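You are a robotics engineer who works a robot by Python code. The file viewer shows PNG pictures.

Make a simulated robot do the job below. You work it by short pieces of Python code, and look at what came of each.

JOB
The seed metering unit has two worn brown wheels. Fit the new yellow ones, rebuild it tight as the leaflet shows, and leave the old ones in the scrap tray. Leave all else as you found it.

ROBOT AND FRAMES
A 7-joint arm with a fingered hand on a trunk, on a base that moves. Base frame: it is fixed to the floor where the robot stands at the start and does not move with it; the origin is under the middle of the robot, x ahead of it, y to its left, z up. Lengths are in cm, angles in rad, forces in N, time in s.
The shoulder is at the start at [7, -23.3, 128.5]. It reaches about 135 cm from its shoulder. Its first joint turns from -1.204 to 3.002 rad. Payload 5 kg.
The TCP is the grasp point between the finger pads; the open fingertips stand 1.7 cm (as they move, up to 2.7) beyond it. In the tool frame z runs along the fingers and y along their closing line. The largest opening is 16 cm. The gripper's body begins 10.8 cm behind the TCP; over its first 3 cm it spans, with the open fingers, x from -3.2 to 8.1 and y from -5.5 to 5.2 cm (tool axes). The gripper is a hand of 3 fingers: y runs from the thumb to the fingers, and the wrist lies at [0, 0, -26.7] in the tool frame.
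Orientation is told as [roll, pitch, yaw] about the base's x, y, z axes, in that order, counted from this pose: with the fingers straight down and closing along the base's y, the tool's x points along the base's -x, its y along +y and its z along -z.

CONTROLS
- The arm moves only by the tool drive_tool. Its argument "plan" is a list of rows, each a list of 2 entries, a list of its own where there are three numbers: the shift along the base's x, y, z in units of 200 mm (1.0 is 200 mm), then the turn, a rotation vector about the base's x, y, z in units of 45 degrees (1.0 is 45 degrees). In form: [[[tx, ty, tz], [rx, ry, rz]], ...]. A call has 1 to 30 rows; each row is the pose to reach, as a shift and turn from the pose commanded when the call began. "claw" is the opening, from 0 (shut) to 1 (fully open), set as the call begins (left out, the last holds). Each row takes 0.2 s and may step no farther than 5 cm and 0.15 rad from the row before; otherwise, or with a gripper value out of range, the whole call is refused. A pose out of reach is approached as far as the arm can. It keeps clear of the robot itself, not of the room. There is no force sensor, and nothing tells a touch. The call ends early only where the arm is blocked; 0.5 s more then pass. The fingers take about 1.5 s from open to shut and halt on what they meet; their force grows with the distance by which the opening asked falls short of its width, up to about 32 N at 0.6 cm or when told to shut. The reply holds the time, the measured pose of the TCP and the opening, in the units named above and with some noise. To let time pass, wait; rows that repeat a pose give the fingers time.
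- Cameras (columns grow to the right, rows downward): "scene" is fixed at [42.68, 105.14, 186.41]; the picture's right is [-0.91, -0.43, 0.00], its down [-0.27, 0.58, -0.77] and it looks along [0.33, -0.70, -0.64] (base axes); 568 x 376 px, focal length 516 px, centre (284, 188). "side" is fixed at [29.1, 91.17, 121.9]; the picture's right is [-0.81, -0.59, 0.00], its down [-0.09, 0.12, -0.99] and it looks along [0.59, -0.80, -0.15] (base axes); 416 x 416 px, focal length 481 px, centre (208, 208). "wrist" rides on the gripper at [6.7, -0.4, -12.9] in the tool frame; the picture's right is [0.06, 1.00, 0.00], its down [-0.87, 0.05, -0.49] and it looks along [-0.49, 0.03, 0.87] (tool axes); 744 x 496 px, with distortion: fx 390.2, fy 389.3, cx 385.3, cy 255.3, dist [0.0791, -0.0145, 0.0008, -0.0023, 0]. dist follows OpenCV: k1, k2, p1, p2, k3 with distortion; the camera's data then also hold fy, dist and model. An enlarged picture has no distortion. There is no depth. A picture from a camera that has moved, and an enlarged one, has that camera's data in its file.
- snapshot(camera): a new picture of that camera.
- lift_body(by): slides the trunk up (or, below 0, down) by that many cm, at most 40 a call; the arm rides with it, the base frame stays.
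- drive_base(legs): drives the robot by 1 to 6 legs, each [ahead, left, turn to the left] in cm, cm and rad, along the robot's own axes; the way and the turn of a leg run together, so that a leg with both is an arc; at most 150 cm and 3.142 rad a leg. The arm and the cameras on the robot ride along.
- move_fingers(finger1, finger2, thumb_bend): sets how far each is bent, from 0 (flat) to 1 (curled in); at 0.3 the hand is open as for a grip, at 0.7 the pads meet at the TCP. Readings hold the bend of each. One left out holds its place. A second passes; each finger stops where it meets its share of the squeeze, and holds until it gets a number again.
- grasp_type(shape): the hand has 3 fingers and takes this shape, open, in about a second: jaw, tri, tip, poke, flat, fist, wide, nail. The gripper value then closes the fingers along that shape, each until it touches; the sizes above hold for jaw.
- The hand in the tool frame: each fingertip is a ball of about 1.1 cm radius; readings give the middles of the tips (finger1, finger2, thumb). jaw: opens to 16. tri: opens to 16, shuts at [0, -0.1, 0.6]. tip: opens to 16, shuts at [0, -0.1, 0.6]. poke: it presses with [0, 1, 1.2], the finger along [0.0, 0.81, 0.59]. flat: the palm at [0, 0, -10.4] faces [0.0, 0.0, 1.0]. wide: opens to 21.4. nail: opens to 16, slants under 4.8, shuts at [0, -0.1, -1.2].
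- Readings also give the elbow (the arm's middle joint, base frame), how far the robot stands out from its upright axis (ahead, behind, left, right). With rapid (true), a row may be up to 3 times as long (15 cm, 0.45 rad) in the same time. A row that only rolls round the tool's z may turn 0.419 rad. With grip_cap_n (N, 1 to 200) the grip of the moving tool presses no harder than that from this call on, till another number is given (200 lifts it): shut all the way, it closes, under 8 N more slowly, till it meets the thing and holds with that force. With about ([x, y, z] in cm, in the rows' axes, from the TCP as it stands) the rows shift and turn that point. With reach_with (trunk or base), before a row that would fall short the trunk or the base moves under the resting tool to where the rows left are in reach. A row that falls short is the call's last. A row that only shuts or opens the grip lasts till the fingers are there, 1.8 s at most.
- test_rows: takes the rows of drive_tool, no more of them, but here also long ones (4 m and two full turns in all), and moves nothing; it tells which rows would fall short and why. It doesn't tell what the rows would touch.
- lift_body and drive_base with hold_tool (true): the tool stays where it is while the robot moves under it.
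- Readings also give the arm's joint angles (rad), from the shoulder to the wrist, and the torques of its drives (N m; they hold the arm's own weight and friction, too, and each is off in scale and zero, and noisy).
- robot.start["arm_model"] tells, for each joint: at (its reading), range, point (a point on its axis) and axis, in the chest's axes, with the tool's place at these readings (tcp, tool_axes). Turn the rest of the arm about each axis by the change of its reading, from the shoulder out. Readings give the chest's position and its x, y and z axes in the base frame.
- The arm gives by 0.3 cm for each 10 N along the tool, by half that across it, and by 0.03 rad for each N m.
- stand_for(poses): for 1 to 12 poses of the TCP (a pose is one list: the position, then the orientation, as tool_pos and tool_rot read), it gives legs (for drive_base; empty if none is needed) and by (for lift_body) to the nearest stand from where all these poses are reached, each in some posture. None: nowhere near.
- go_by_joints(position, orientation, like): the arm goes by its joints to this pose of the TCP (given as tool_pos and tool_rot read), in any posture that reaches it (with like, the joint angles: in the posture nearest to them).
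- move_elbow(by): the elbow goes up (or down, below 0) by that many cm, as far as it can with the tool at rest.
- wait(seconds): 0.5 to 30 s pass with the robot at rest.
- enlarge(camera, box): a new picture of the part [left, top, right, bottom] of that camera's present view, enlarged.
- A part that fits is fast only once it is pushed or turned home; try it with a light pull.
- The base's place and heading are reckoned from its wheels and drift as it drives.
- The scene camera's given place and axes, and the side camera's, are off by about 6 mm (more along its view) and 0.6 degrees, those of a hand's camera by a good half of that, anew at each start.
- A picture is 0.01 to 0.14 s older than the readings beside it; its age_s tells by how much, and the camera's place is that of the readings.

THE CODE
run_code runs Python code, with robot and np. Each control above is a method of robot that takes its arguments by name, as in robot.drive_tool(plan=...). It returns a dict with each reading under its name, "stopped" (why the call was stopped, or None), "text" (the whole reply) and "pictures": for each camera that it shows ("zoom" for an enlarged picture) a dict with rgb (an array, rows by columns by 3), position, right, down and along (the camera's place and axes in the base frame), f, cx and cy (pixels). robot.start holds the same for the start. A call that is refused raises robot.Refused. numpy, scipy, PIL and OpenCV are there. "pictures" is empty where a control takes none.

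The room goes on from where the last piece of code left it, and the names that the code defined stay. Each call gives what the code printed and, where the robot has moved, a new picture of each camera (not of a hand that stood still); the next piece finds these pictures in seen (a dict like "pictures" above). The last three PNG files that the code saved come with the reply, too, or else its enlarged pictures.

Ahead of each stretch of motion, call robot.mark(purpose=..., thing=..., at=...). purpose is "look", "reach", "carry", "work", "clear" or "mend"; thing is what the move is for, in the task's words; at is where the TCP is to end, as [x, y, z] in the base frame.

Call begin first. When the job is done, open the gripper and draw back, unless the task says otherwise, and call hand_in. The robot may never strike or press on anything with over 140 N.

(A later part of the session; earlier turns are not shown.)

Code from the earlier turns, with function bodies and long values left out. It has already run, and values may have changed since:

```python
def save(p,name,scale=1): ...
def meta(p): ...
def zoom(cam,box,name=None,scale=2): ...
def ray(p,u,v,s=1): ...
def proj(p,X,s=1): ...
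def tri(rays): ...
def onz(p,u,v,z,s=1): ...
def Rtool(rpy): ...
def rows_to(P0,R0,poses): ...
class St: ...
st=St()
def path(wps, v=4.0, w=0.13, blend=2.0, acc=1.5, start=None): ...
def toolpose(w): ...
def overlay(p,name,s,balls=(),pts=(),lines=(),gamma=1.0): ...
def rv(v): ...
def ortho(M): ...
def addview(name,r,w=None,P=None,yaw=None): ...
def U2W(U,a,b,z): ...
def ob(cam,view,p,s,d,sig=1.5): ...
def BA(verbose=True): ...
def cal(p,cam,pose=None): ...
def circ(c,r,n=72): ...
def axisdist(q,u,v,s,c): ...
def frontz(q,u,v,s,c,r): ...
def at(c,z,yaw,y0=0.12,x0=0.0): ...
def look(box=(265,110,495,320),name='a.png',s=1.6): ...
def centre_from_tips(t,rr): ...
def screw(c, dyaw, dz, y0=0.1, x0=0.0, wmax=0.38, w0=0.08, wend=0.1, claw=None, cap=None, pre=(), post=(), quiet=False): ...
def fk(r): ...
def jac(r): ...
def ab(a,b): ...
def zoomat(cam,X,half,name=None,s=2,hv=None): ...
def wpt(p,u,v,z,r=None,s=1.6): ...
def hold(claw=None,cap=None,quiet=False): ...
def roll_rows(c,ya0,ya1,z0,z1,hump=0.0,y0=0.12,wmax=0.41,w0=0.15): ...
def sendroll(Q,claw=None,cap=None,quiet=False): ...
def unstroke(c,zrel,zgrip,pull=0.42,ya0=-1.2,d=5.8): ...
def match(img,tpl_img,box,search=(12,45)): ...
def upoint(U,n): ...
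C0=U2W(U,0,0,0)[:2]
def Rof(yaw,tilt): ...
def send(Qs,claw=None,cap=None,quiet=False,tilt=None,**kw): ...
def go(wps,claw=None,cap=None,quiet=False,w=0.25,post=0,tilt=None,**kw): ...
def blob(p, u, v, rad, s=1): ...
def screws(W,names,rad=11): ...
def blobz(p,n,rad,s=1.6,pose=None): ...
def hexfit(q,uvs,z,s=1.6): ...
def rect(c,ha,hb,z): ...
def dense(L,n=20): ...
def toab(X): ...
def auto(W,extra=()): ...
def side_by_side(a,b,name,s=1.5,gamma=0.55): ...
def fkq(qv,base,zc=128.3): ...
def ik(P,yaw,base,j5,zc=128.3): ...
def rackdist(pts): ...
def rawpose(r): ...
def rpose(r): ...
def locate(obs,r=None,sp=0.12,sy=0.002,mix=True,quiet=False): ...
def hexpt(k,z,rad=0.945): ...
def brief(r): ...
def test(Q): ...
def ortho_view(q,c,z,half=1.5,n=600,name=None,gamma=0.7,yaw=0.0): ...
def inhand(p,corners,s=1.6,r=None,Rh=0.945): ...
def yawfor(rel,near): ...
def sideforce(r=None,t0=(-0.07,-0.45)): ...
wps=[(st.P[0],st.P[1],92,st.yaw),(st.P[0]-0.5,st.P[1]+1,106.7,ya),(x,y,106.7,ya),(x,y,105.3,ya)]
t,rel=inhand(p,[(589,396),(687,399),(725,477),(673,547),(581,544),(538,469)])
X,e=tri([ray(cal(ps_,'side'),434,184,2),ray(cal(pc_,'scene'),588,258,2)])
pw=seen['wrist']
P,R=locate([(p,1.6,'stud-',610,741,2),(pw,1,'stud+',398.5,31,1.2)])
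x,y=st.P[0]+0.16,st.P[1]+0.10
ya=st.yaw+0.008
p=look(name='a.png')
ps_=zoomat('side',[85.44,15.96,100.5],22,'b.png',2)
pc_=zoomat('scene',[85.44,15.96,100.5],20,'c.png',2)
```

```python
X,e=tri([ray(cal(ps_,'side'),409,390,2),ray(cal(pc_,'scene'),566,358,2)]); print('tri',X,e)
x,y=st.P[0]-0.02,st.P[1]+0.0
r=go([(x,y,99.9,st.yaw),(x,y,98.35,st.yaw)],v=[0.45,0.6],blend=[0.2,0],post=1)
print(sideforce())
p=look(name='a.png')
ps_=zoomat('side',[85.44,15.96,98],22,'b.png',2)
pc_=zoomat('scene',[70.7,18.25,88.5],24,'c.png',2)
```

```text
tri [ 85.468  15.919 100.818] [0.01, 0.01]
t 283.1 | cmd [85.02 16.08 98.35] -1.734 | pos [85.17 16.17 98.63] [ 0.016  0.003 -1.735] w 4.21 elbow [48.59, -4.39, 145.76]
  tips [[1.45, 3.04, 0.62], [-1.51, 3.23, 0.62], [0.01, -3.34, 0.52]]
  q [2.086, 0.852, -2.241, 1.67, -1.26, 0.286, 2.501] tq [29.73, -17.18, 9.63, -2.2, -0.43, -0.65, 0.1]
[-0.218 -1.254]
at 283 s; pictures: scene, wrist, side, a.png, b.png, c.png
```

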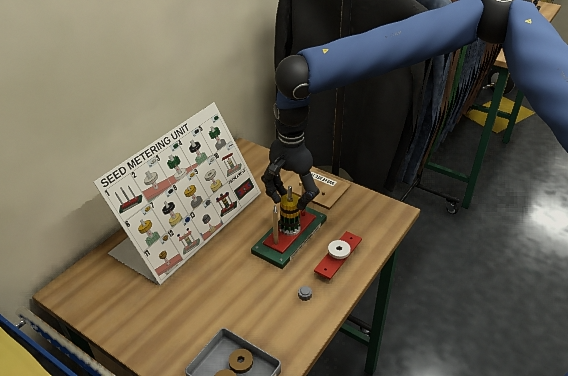

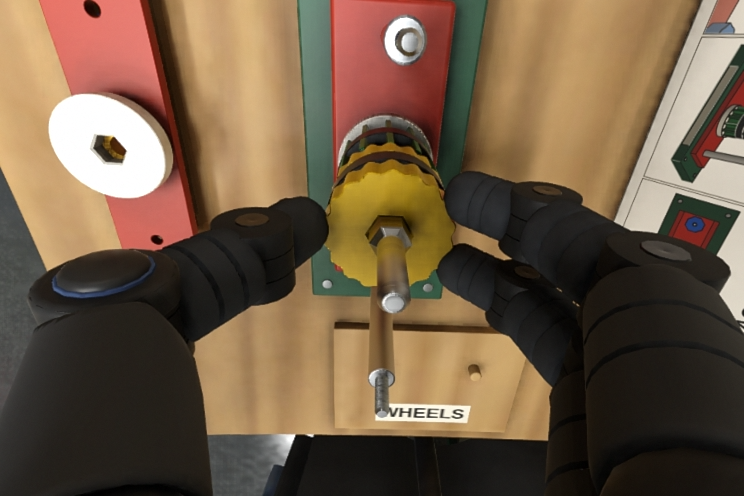

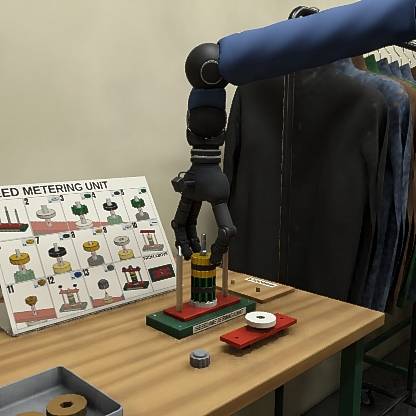

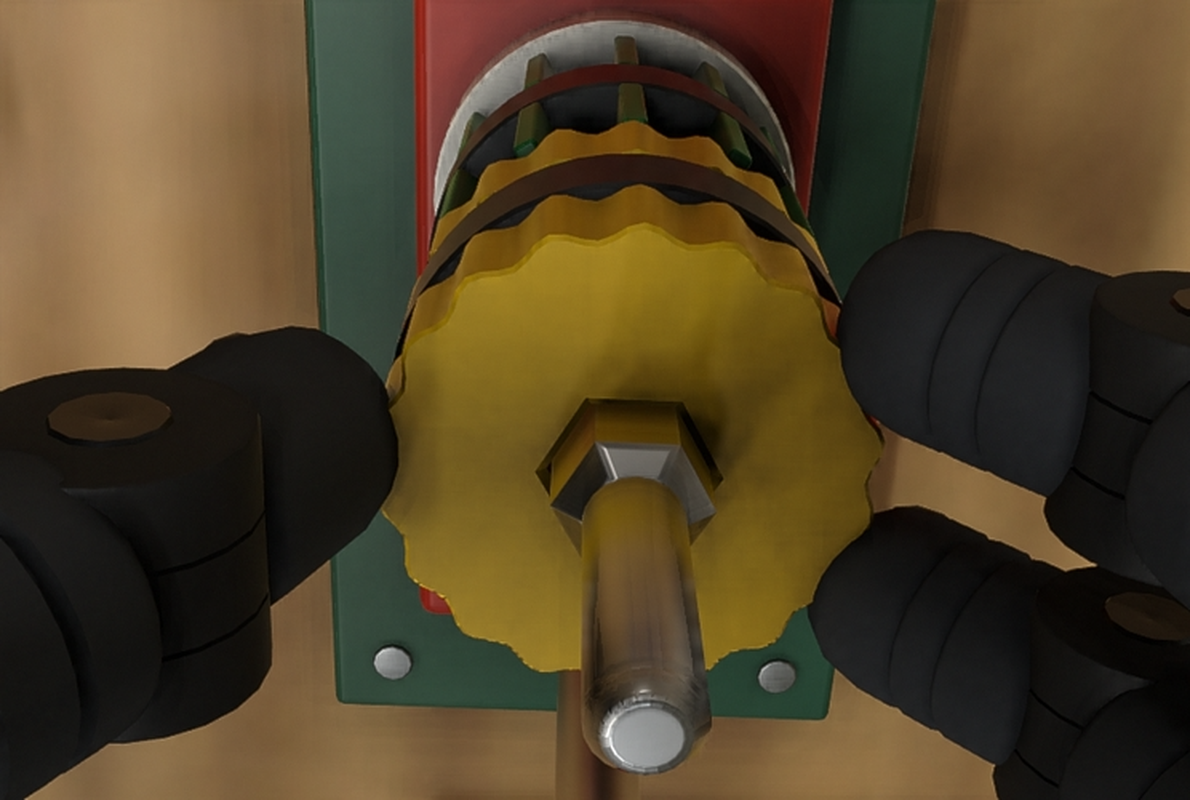

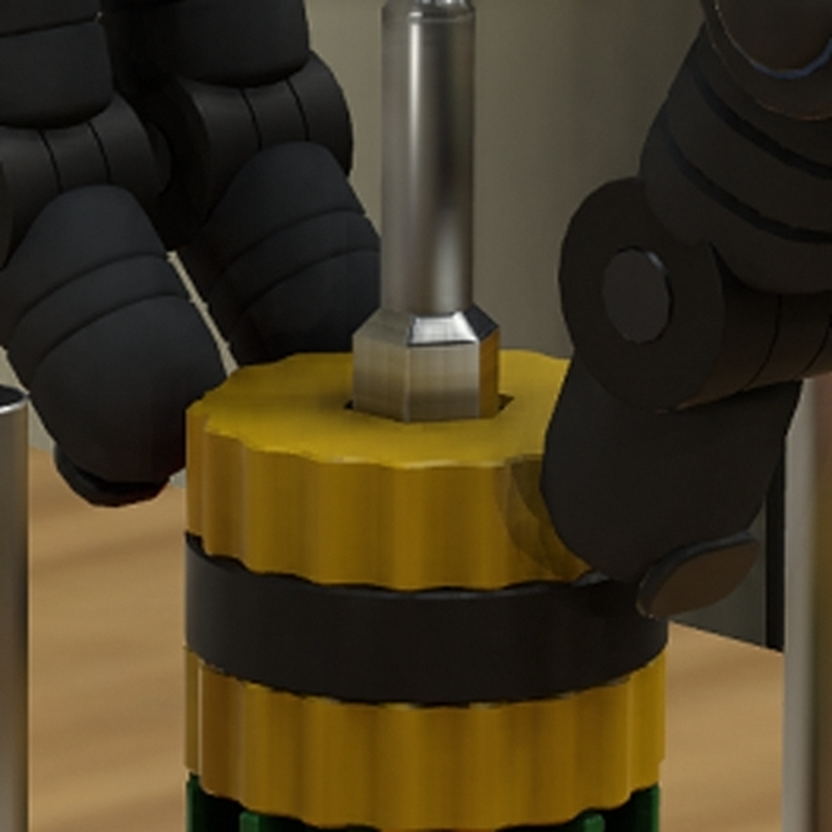

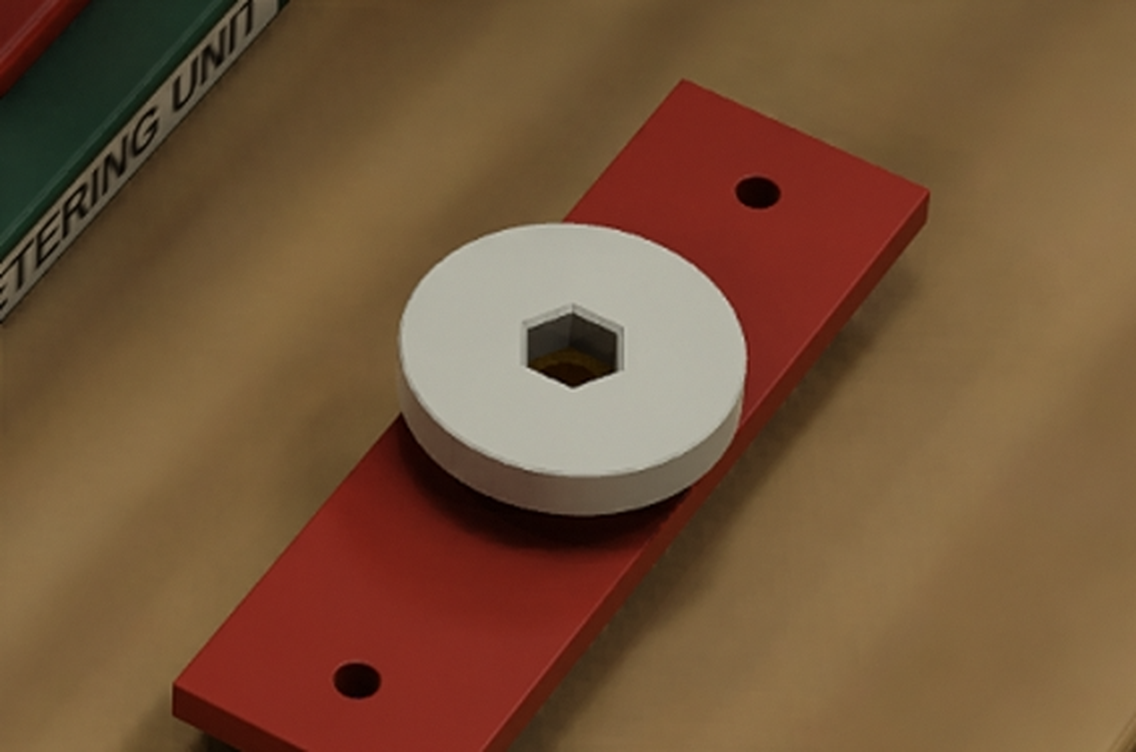

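```python
print(frontz(cal(ps_,'side'),395,465,2,C0,2.6),frontz(cal(ps_,'side'),395,589,2,C0,2.6))
pw=seen['wrist']
PL,RL=locate([(pw,1,'stud-',382.5,412,1),(pw,1,'stud+',408.5,41,1.2),(p,1.6,'shaft',645,735,1.5)])
pcw=pc_
psw=zoomat('side',[70.7,18.25,88],26,'b.png',2)
pww=zoom('wrist',[10,60,220,220],'a.png',1.6)
for yaw in (-1.73,):
    Q=path([(st.P[0],st.P[1],105.5,st.yaw),(70.6,18.25,105.5,yaw),(70.6,18.25,89.6,yaw)],v=[3,4,3],blend=[2,7,0]); test(Q)
```

```text
98.21 96.88
located [85.356 16.027 98.659] drot [-0.001  0.001 -0.001] sd [0.012 0.023 0.033 0.002] res [-1.1  1.6  0.4  0.3  0.3 -0.5]
every row is in reach
at 283 s; pictures: scene, wrist, side, b.png, a.png
```

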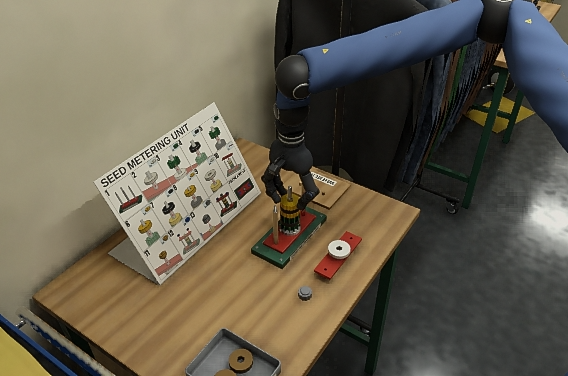

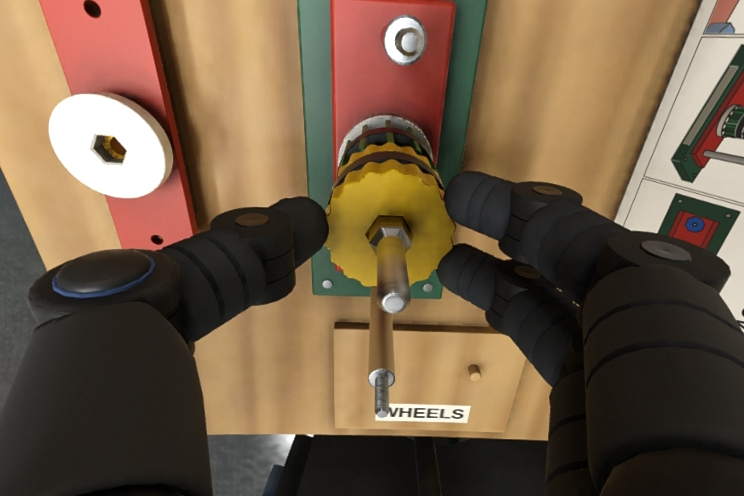

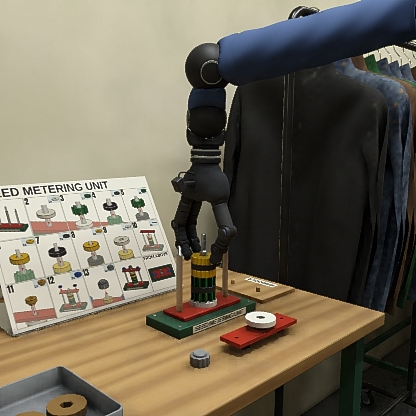

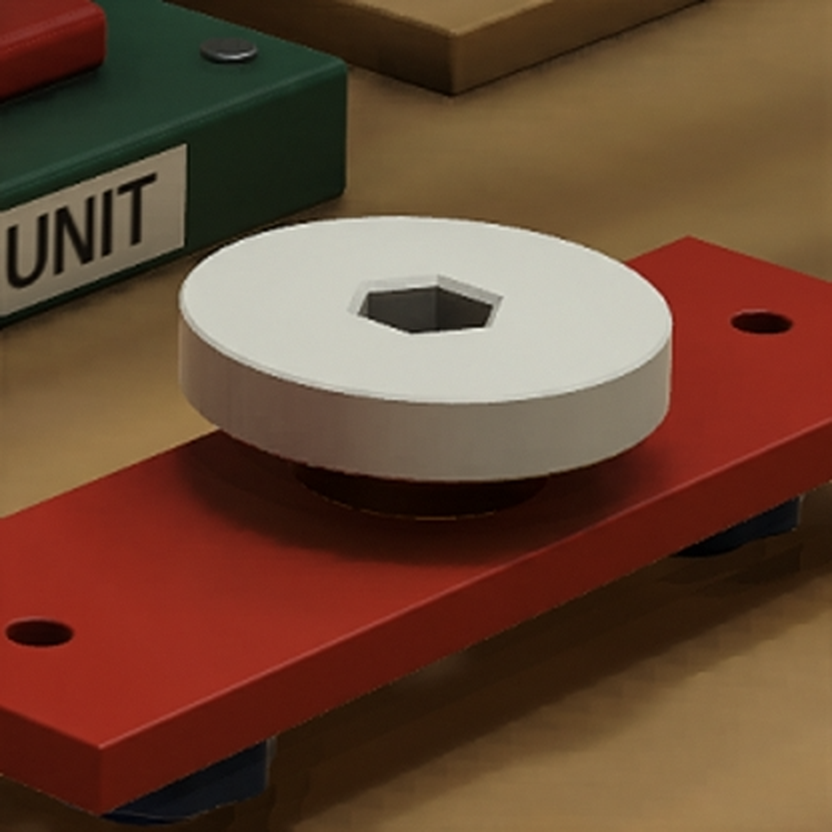

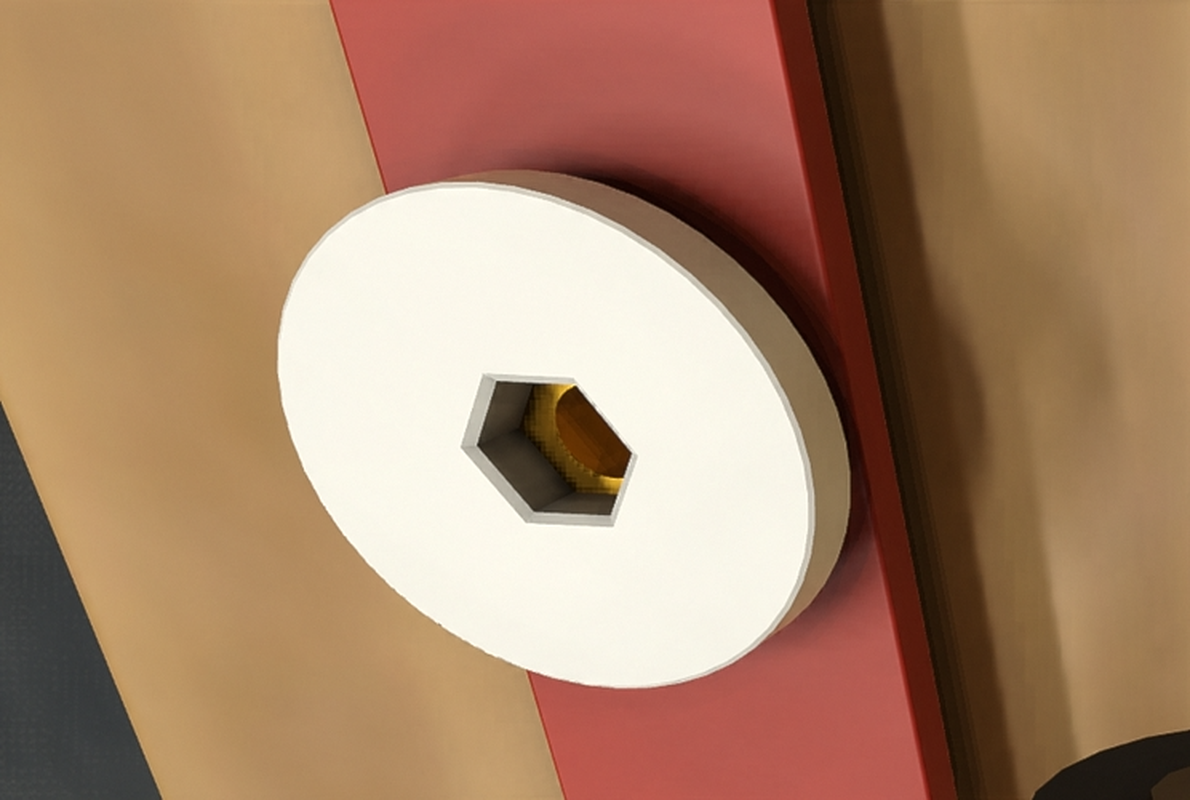

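```python
qw=cal(pww,'wrist',(PL,RL))
cs=[(483,374),(574,378),(637,455),(614,527),(527,522),(461,447)]
X,e=tri([ray(cal(psw,'side'),425,304,2),ray(cal(pcw,'scene'),573,347,2),ray(qw,549.3,450.5,1.6)]); print(X,e)
print(tri([ray(cal(psw,'side'),425,304,2),ray(cal(pcw,'scene'),573,347,2)]))
print(hexfit(qw,cs,X[2]))
for nm,a,b in [('hole-',(762,322),(758,192)),('hole+',(40,632),(357,679))]:
    print(nm,tri([ray(cal(psw,'side'),*a,2),ray(cal(pcw,'scene'),*b,2)]))
WW=X
```

```text
[70.617 18.365 89.444] [0.02, 0.03, 0.01]
(array([70.584, 18.439, 89.495]), [0.0, 0.0])
(array([70.622, 18.344, -0.152,  0.948]), np.float64(0.008901321961424458))
hole- (array([69.615, 11.968, 87.491]), [0.01, 0.01])
hole+ (array([71.693, 24.729, 87.46 ]), [0.01, 0.01])
at 283 s; pictures: none, as the robot has not moved
```

```python
robot.mark(purpose='clear',thing='second yellow wheel',at=[85.3,16,105])
hold(claw=0.41,quiet=True)
robot.mark(purpose='reach',thing='white washer',at=[70.5,18.38,89.6])
x,y,_,_=at(WW,0,-1.73); x-=0.1
r=go([(st.P[0],st.P[1],106.2,st.yaw),(x,y,106.2,-1.73),(x,y,92.2,-1.73)],v=[3,4.2,3.5],blend=[1.6,7,0])
p=look(name='a.png')
ps_=zoomat('side',[70.6,18.3,90],34,'b.png',2)
```

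```text
t 287.1 | cmd [70.399 18.384 92.2  ] -1.73 | pos [70.75 18.39 92.41] [ 0.014  0.006 -1.726] w 6.57 elbow [42.12, -10.25, 142.63]
  tips [[1.47, 4.41, 0.62], [-1.45, 4.32, 0.57], [0.02, -4.52, 0.54]]
  q [2.093, 1.021, -2.274, 2.044, -1.223, 0.11, 2.688] tq [26.24, -21.32, 11.89, -0.64, -0.04, -0.56, 0.09]
at 287 s; pictures: scene, wrist, side, a.png, b.png
```

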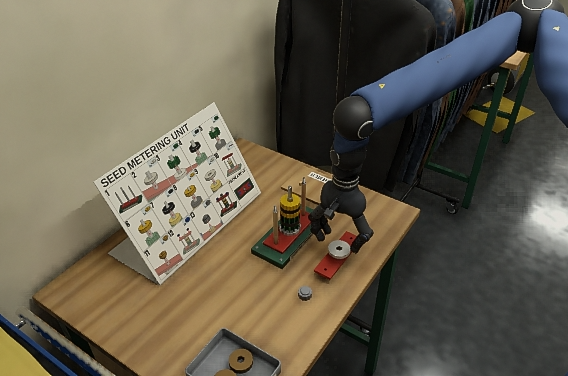

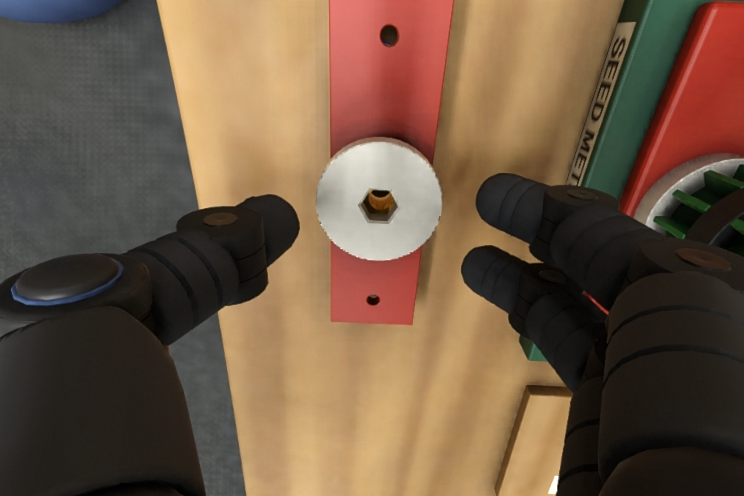

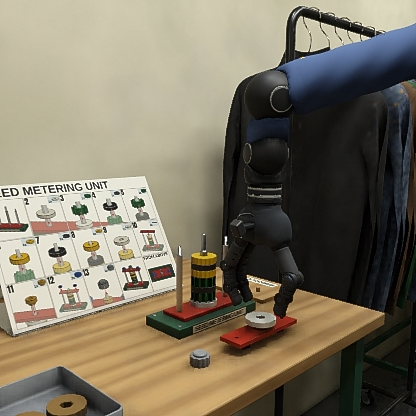

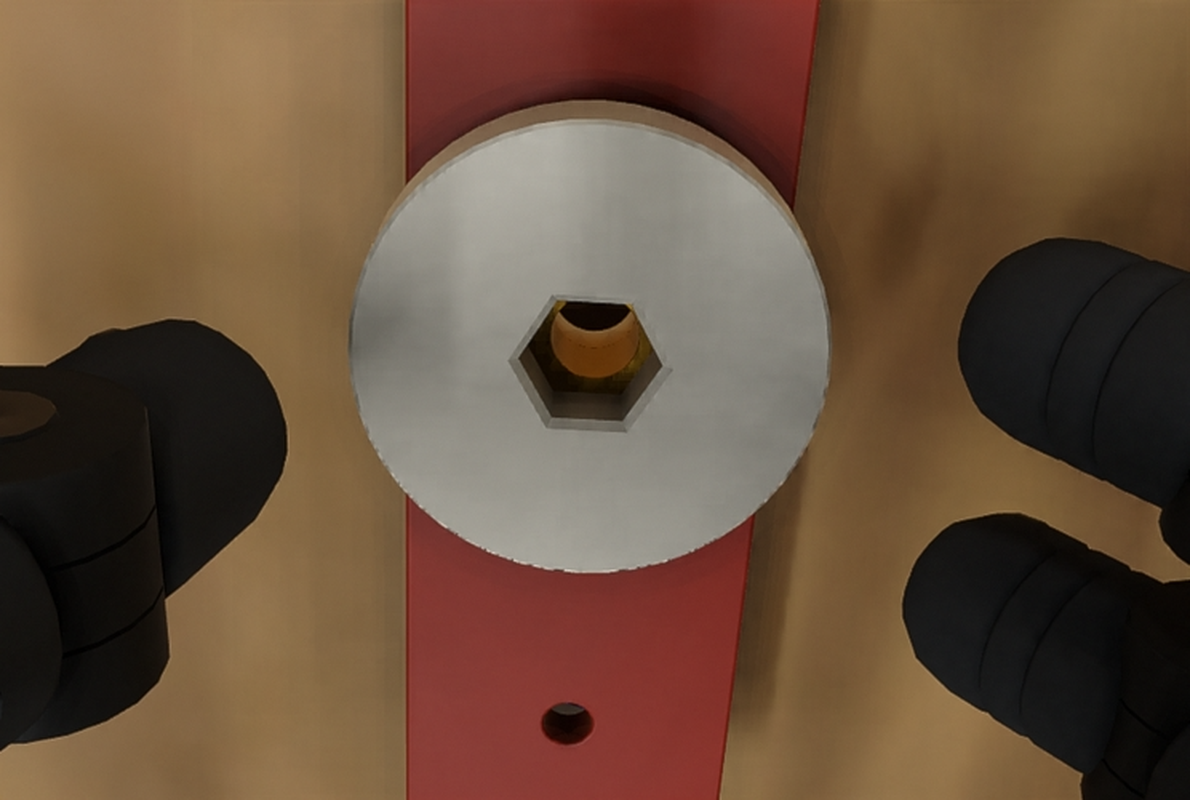

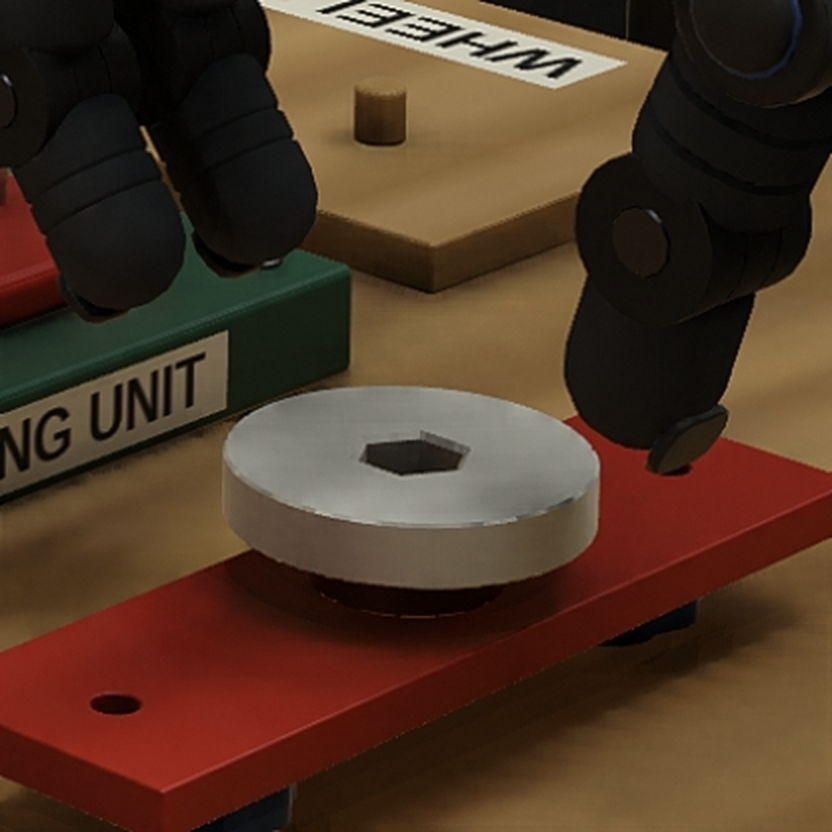

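```python
pw=seen['wrist']
HM=np.array([69.615,11.968,87.48]); HP=np.array([71.693,24.729,87.47])
P,R=rpose(st.last); q=cal(p,'wrist',(P,R))
cs=[(553,295),(639,297),(674,368),(628,432),(545,428),(508,360)]
h,e=hexfit(q,cs,89.46); print(h,e,R.T@(np.r_[h[:2],89.46]-P))
uv=proj(q,np.r_[h[:2],89.46],1.6)[0]
P,R=locate([(p,1.6,WW,*uv,2),(p,1.6,HM,567,724,3),(pw,1,HP,389,35.5,1.5)],sp=0.25)
tgt=np.array(at(WW,89.62,-1.73))[:3]; print(tgt,tgt-P)
```

```text
[70.476 18.496 -0.154  0.957] 0.022227103807200166 [ 0.048 -0.328  2.946]
located [70.889 18.253 92.381] drot [-0.    -0.    -0.001] sd [0.021 0.036 0.077 0.002] res [ 0.1  0.1 -0.4  0.3  0.7 -0.3]
[70.499 18.384 89.62 ] [-0.39   0.131 -2.761]
at 287 s; pictures: none, as the robot has not moved
```

```python
x,y=st.P[0]-0.33,st.P[1]+0.10
r=go([(x,y,91.0,st.yaw),(x,y,89.45,st.yaw)],v=[1.0,0.9],blend=[0.4,0])
p=look(name='a.png')
ps_=zoomat('side',[70.6,18.3,89],34,'b.png',2)
```

```text
t 288.2 | cmd [70.069 18.484 89.45 ] -1.73 | pos [70.19 18.64 89.52] [ 0.014  0.006 -1.726] w 6.57 elbow [42.16, -10.53, 139.76]
  tips [[1.47, 4.41, 0.62], [-1.45, 4.32, 0.57], [0.02, -4.52, 0.54]]
  q [2.018, 1.037, -2.227, 2.046, -1.225, 0.063, 2.686] tq [27.41, -17.4, 11.61, 0.06, 0.05, -0.53, 0.12]
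at 288 s; pictures: scene, wrist, side, a.png, b.png
```

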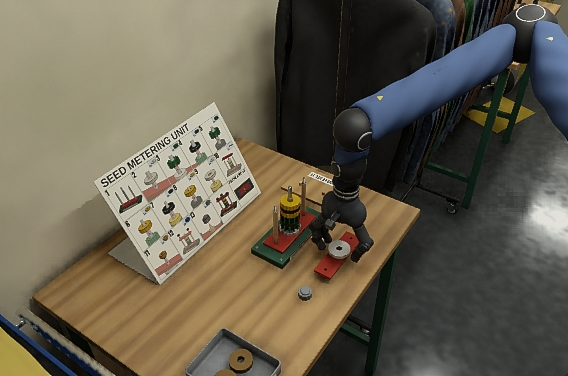

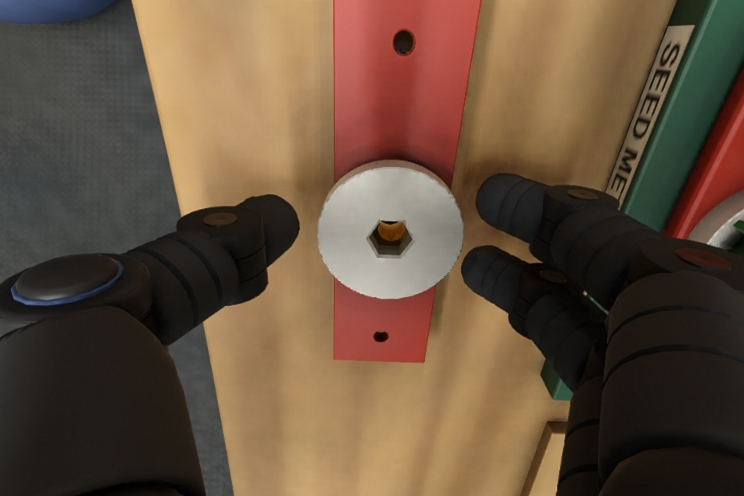

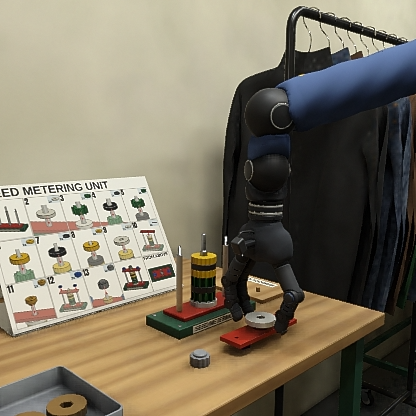

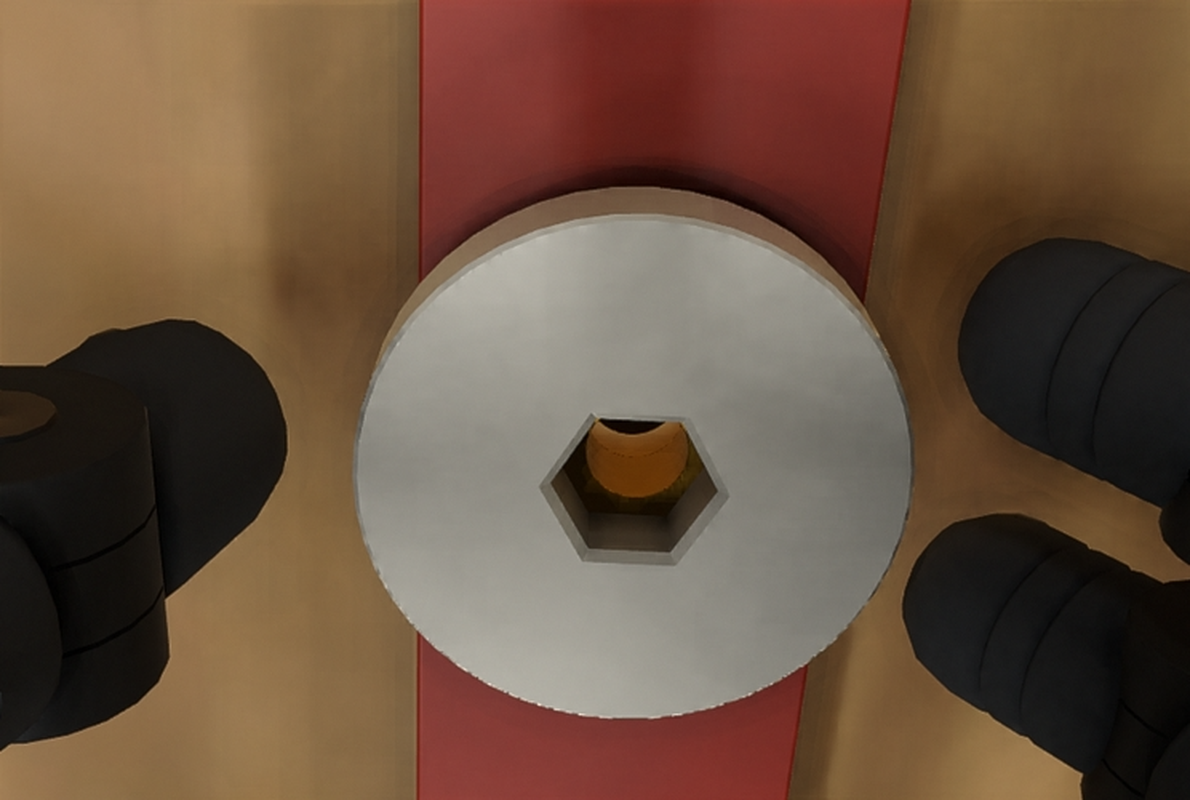

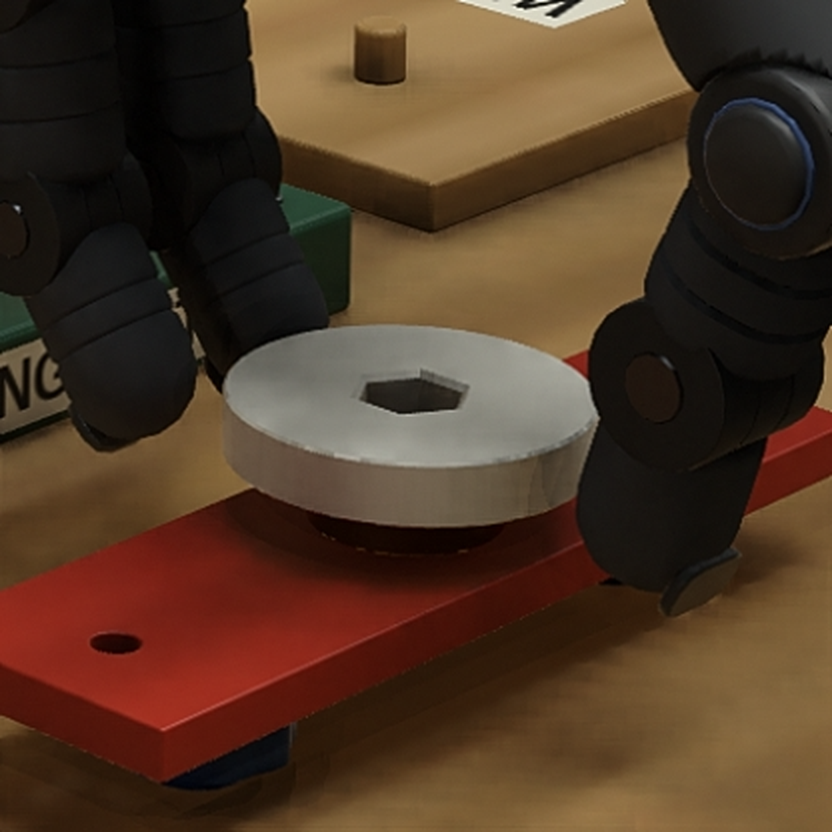

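```python
r=hold(claw=0.0,cap=12); print(centre_from_tips(r['fingertips'],3.9), sideforce())
robot.mark(purpose='carry',thing='white washer',at=[85.3,15.98,99.2])
p=look(name='a.png')
ps_=zoomat('side',[70.6,18.3,89],34,'b.png',2)
```

```text
t 289.5 | cmd [70.069 18.484 89.45 ] -1.73 | pos [70.17 18.64 89.52] [ 0.014  0.006 -1.726] w 4.77 elbow [42.47, -10.86, 139.56]
  tips [[1.5, 3.44, 0.64], [-1.47, 3.56, 0.55], [0.0, -3.64, 0.52]]
  q [2.019, 1.037, -2.227, 2.046, -1.225, 0.065, 2.686] tq [26.72, -17.93, 11.9, -0.62, 0.0, -0.53, 0.12]
[-0.123  0.085  3.727] [ 0.357 -0.012]
at 290 s; pictures: scene, wrist, side, a.png, b.png
```

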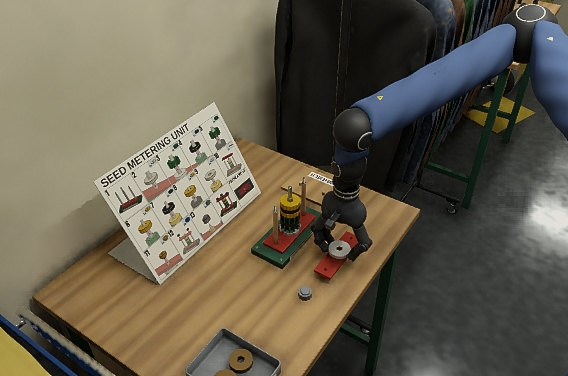

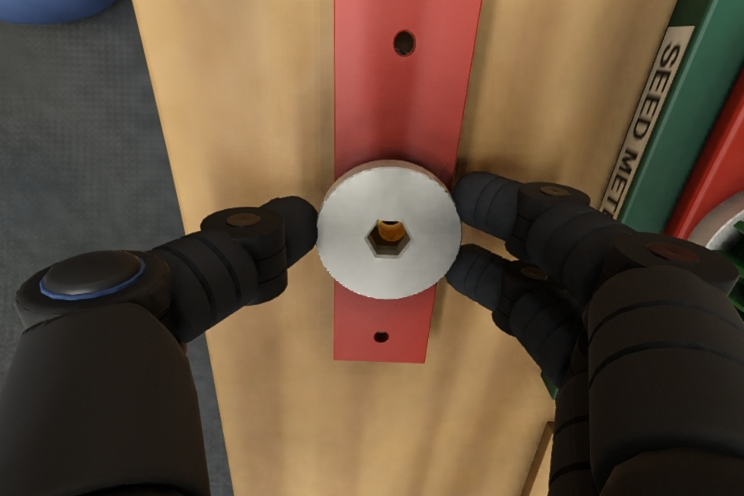

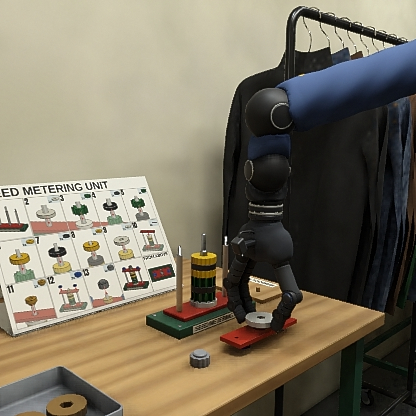

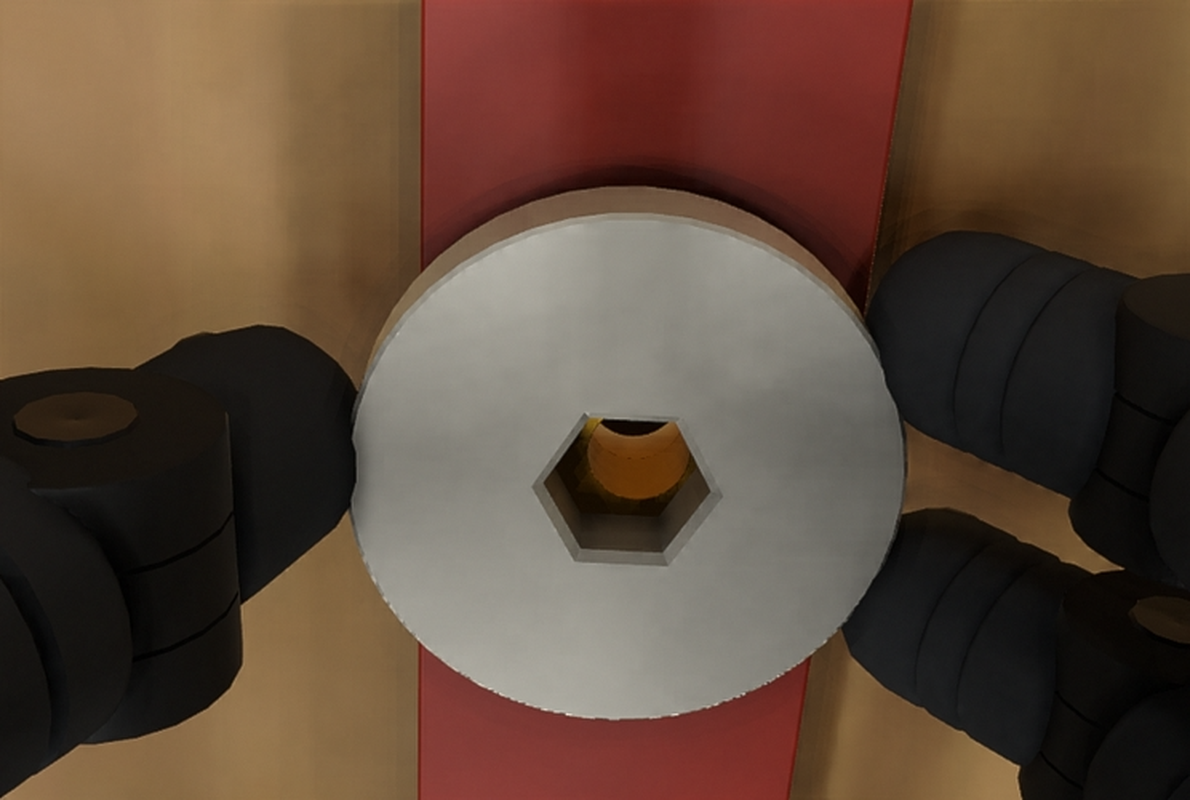

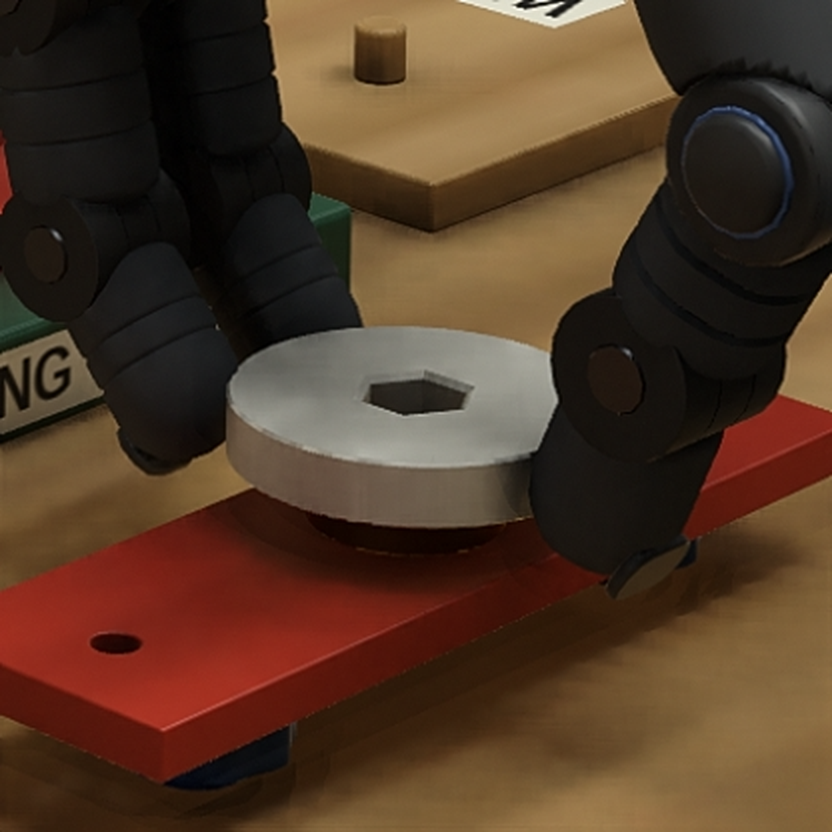

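```python
t,rel=inhand(p,[(584,413),(682,416),(722,495),(669,565),(573,562),(531,487)])
ya=yawfor(rel,-1.7); print(ya)
x,y=85.05,16.10
wps=[(st.P[0],st.P[1],92,st.yaw),(st.P[0]+0.3,st.P[1],106.3,ya),(x,y,106.3,ya),(x,y,104.6,ya)]
r=go(wps,v=[2,4,4,1.5],blend=[1.0,6,1.2,0],w=0.14)
p=look(name='a.png')
ps_=zoomat('side',[85.44,15.96,102.5],22,'b.png',2)
pc_=zoomat('scene',[85.44,15.96,103],20,'c.png',2)
```

```text
top centre in tool [-0.056  0.059 -0.013] hex-yaw 0.5287754241697231 err 0.019
-1.7309729753663208
t 292.2 | cmd [ 85.05  16.1  104.6 ] -1.731 | pos [ 85.21  16.02 104.79] [ 0.014  0.006 -1.726] w 4.69 elbow [47.5, -4.25, 148.78]
  tips [[1.5, 3.44, 0.64], [-1.59, 3.52, 0.61], [-0.1, -3.53, 0.48]]
  q [2.157, 0.848, -2.222, 1.656, -1.335, 0.346, 2.466] tq [32.87, -21.3, 12.31, -3.22, 0.05, -0.51, 0.15]
at 292 s; pictures: scene, wrist, side, a.png, b.png, c.png
```

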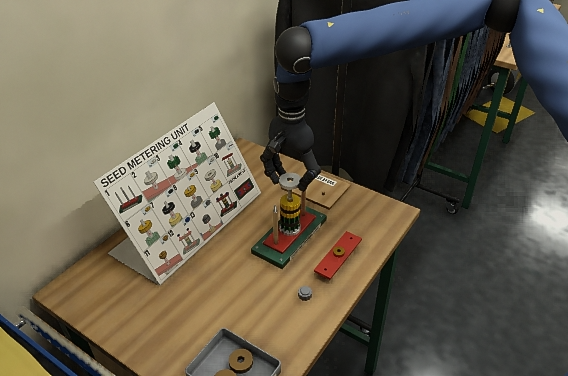

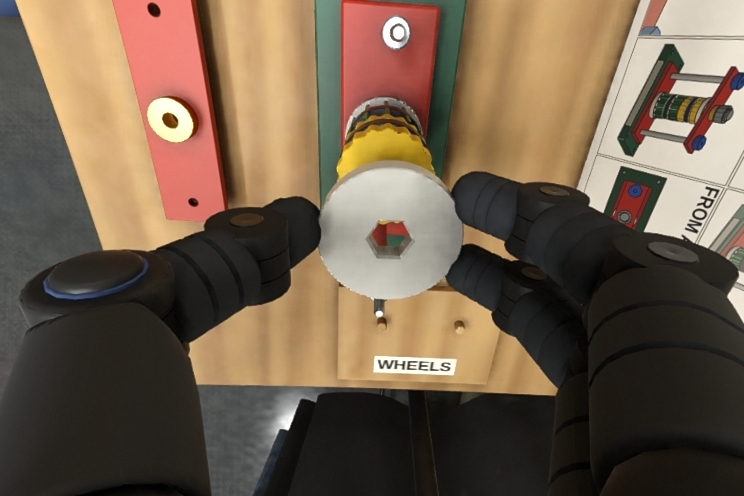

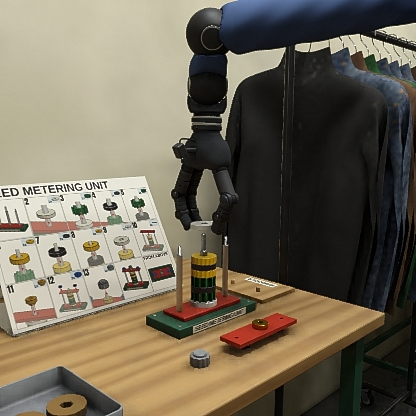

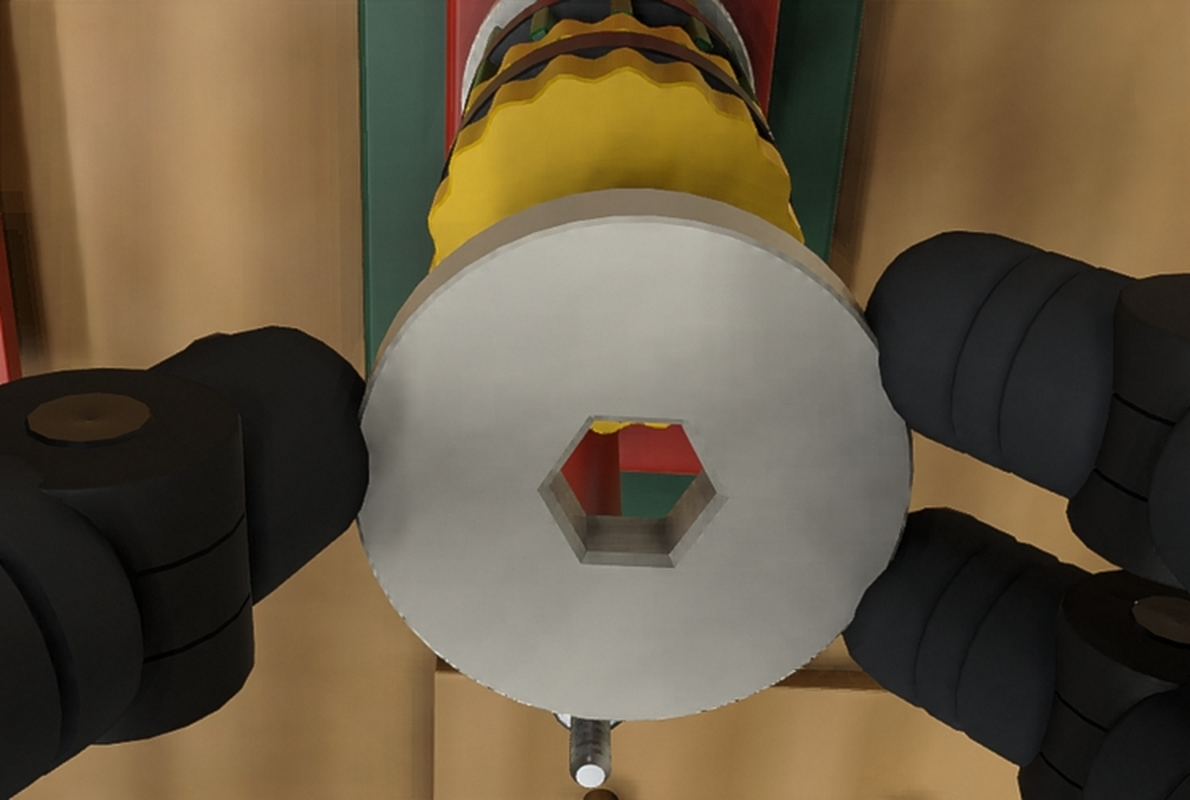

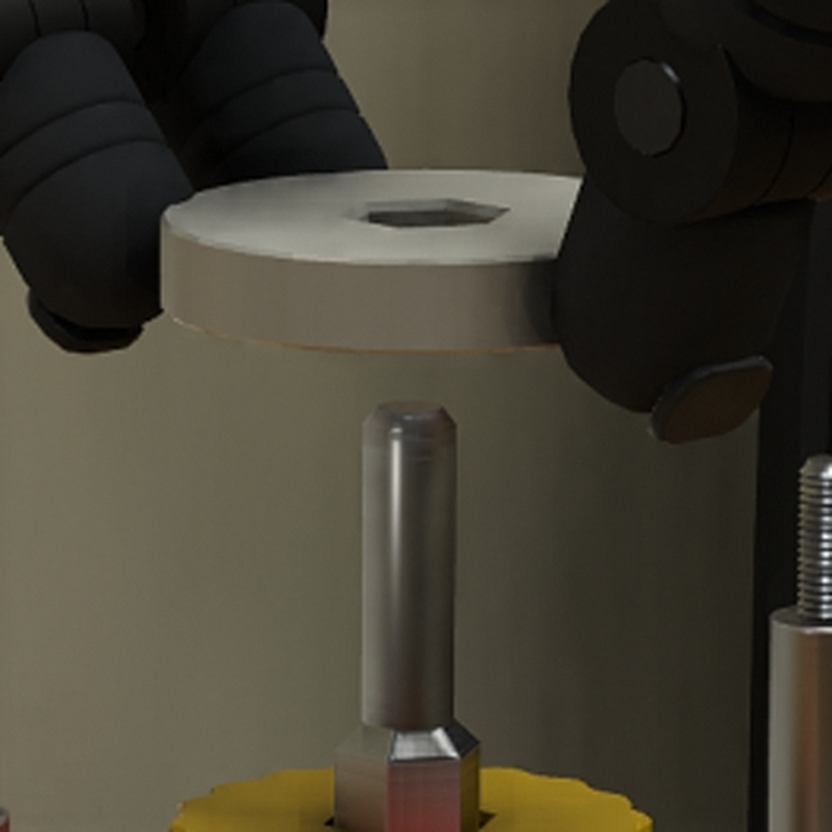

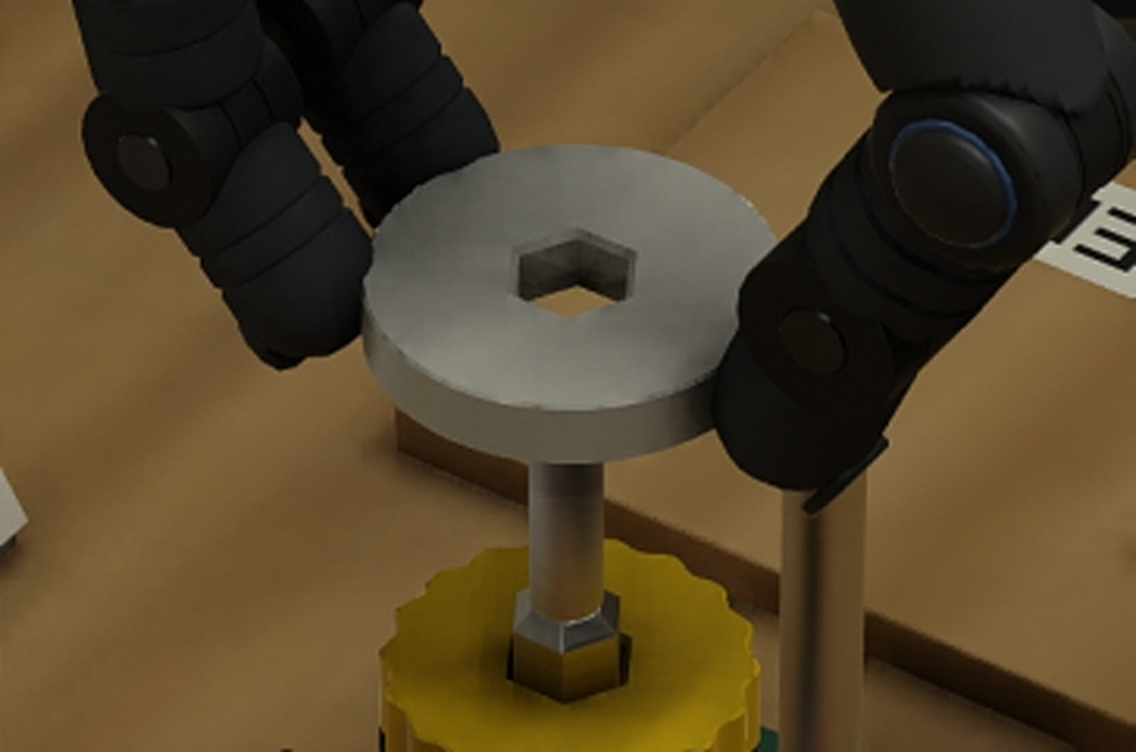

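```python
t,rel=inhand(p,[(590,416),(688,419),(728,498),(675,567),(580,564),(537,490)])
X,e=tri([ray(cal(ps_,'side'),427,213,2),ray(cal(pc_,'scene'),574,273,2)]); print('tri',X,e)
pw=seen['wrist']
P,R=locate([(p,1.6,'stud-',590,775,2),(pw,1,'stud+',398,32.5,1.2)])
c2=P+R@t
print('centre',c2, 'hexdir',(np.arctan2(-R[1,0],-R[0,0])+rel+0.155+np.pi/6)%(np.pi/3)-np.pi/6)
d=C0-(X[:2]+c2[:2])/2; print(d)
assert np.abs(d).max()<0.5
x,y=st.P[:2]+0.75*d
r=go([(x,y,104.0,st.yaw),(x,y,100.5,st.yaw)],v=[0.6,1.2],blend=[0.2,0])
p=look(name='a.png')
ps_=zoomat('side',[85.44,15.96,100.5],22,'b.png',2)
pc_=zoomat('scene',[85.44,15.96,100.5],20,'c.png',2)
print(sideforce())
```

```text
top centre in tool [-0.1    0.124  0.024] hex-yaw 0.5310161139367604 err 0.013
tri [ 85.417  15.728 104.742] [0.02, 0.02]
located [ 85.351  15.84  104.826] drot [-0. -0. -0.] sd [0.025 0.034 0.058 0.002] res [0.1 0.4 0.6 0.1]
centre [ 85.458  15.723 104.803] hexdir 0.006963535967978052
[0.002 0.233]
t 293.6 | cmd [ 85.052  16.275 100.5  ] -1.731 | pos [ 85.23  16.32 100.7 ] [ 0.014  0.006 -1.726] w 4.69 elbow [48.15, -4.08, 146.58]
  tips [[1.5, 3.44, 0.64], [-1.59, 3.52, 0.61], [-0.1, -3.53, 0.48]]
  q [2.11, 0.85, -2.232, 1.67, -1.283, 0.305, 2.489] tq [33.6, -19.15, 12.91, -2.17, 0.0, -0.59, 0.13]
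[ 0.509 -0.239]
at 294 s; pictures: scene, wrist, side, a.png, b.png, c.png
```

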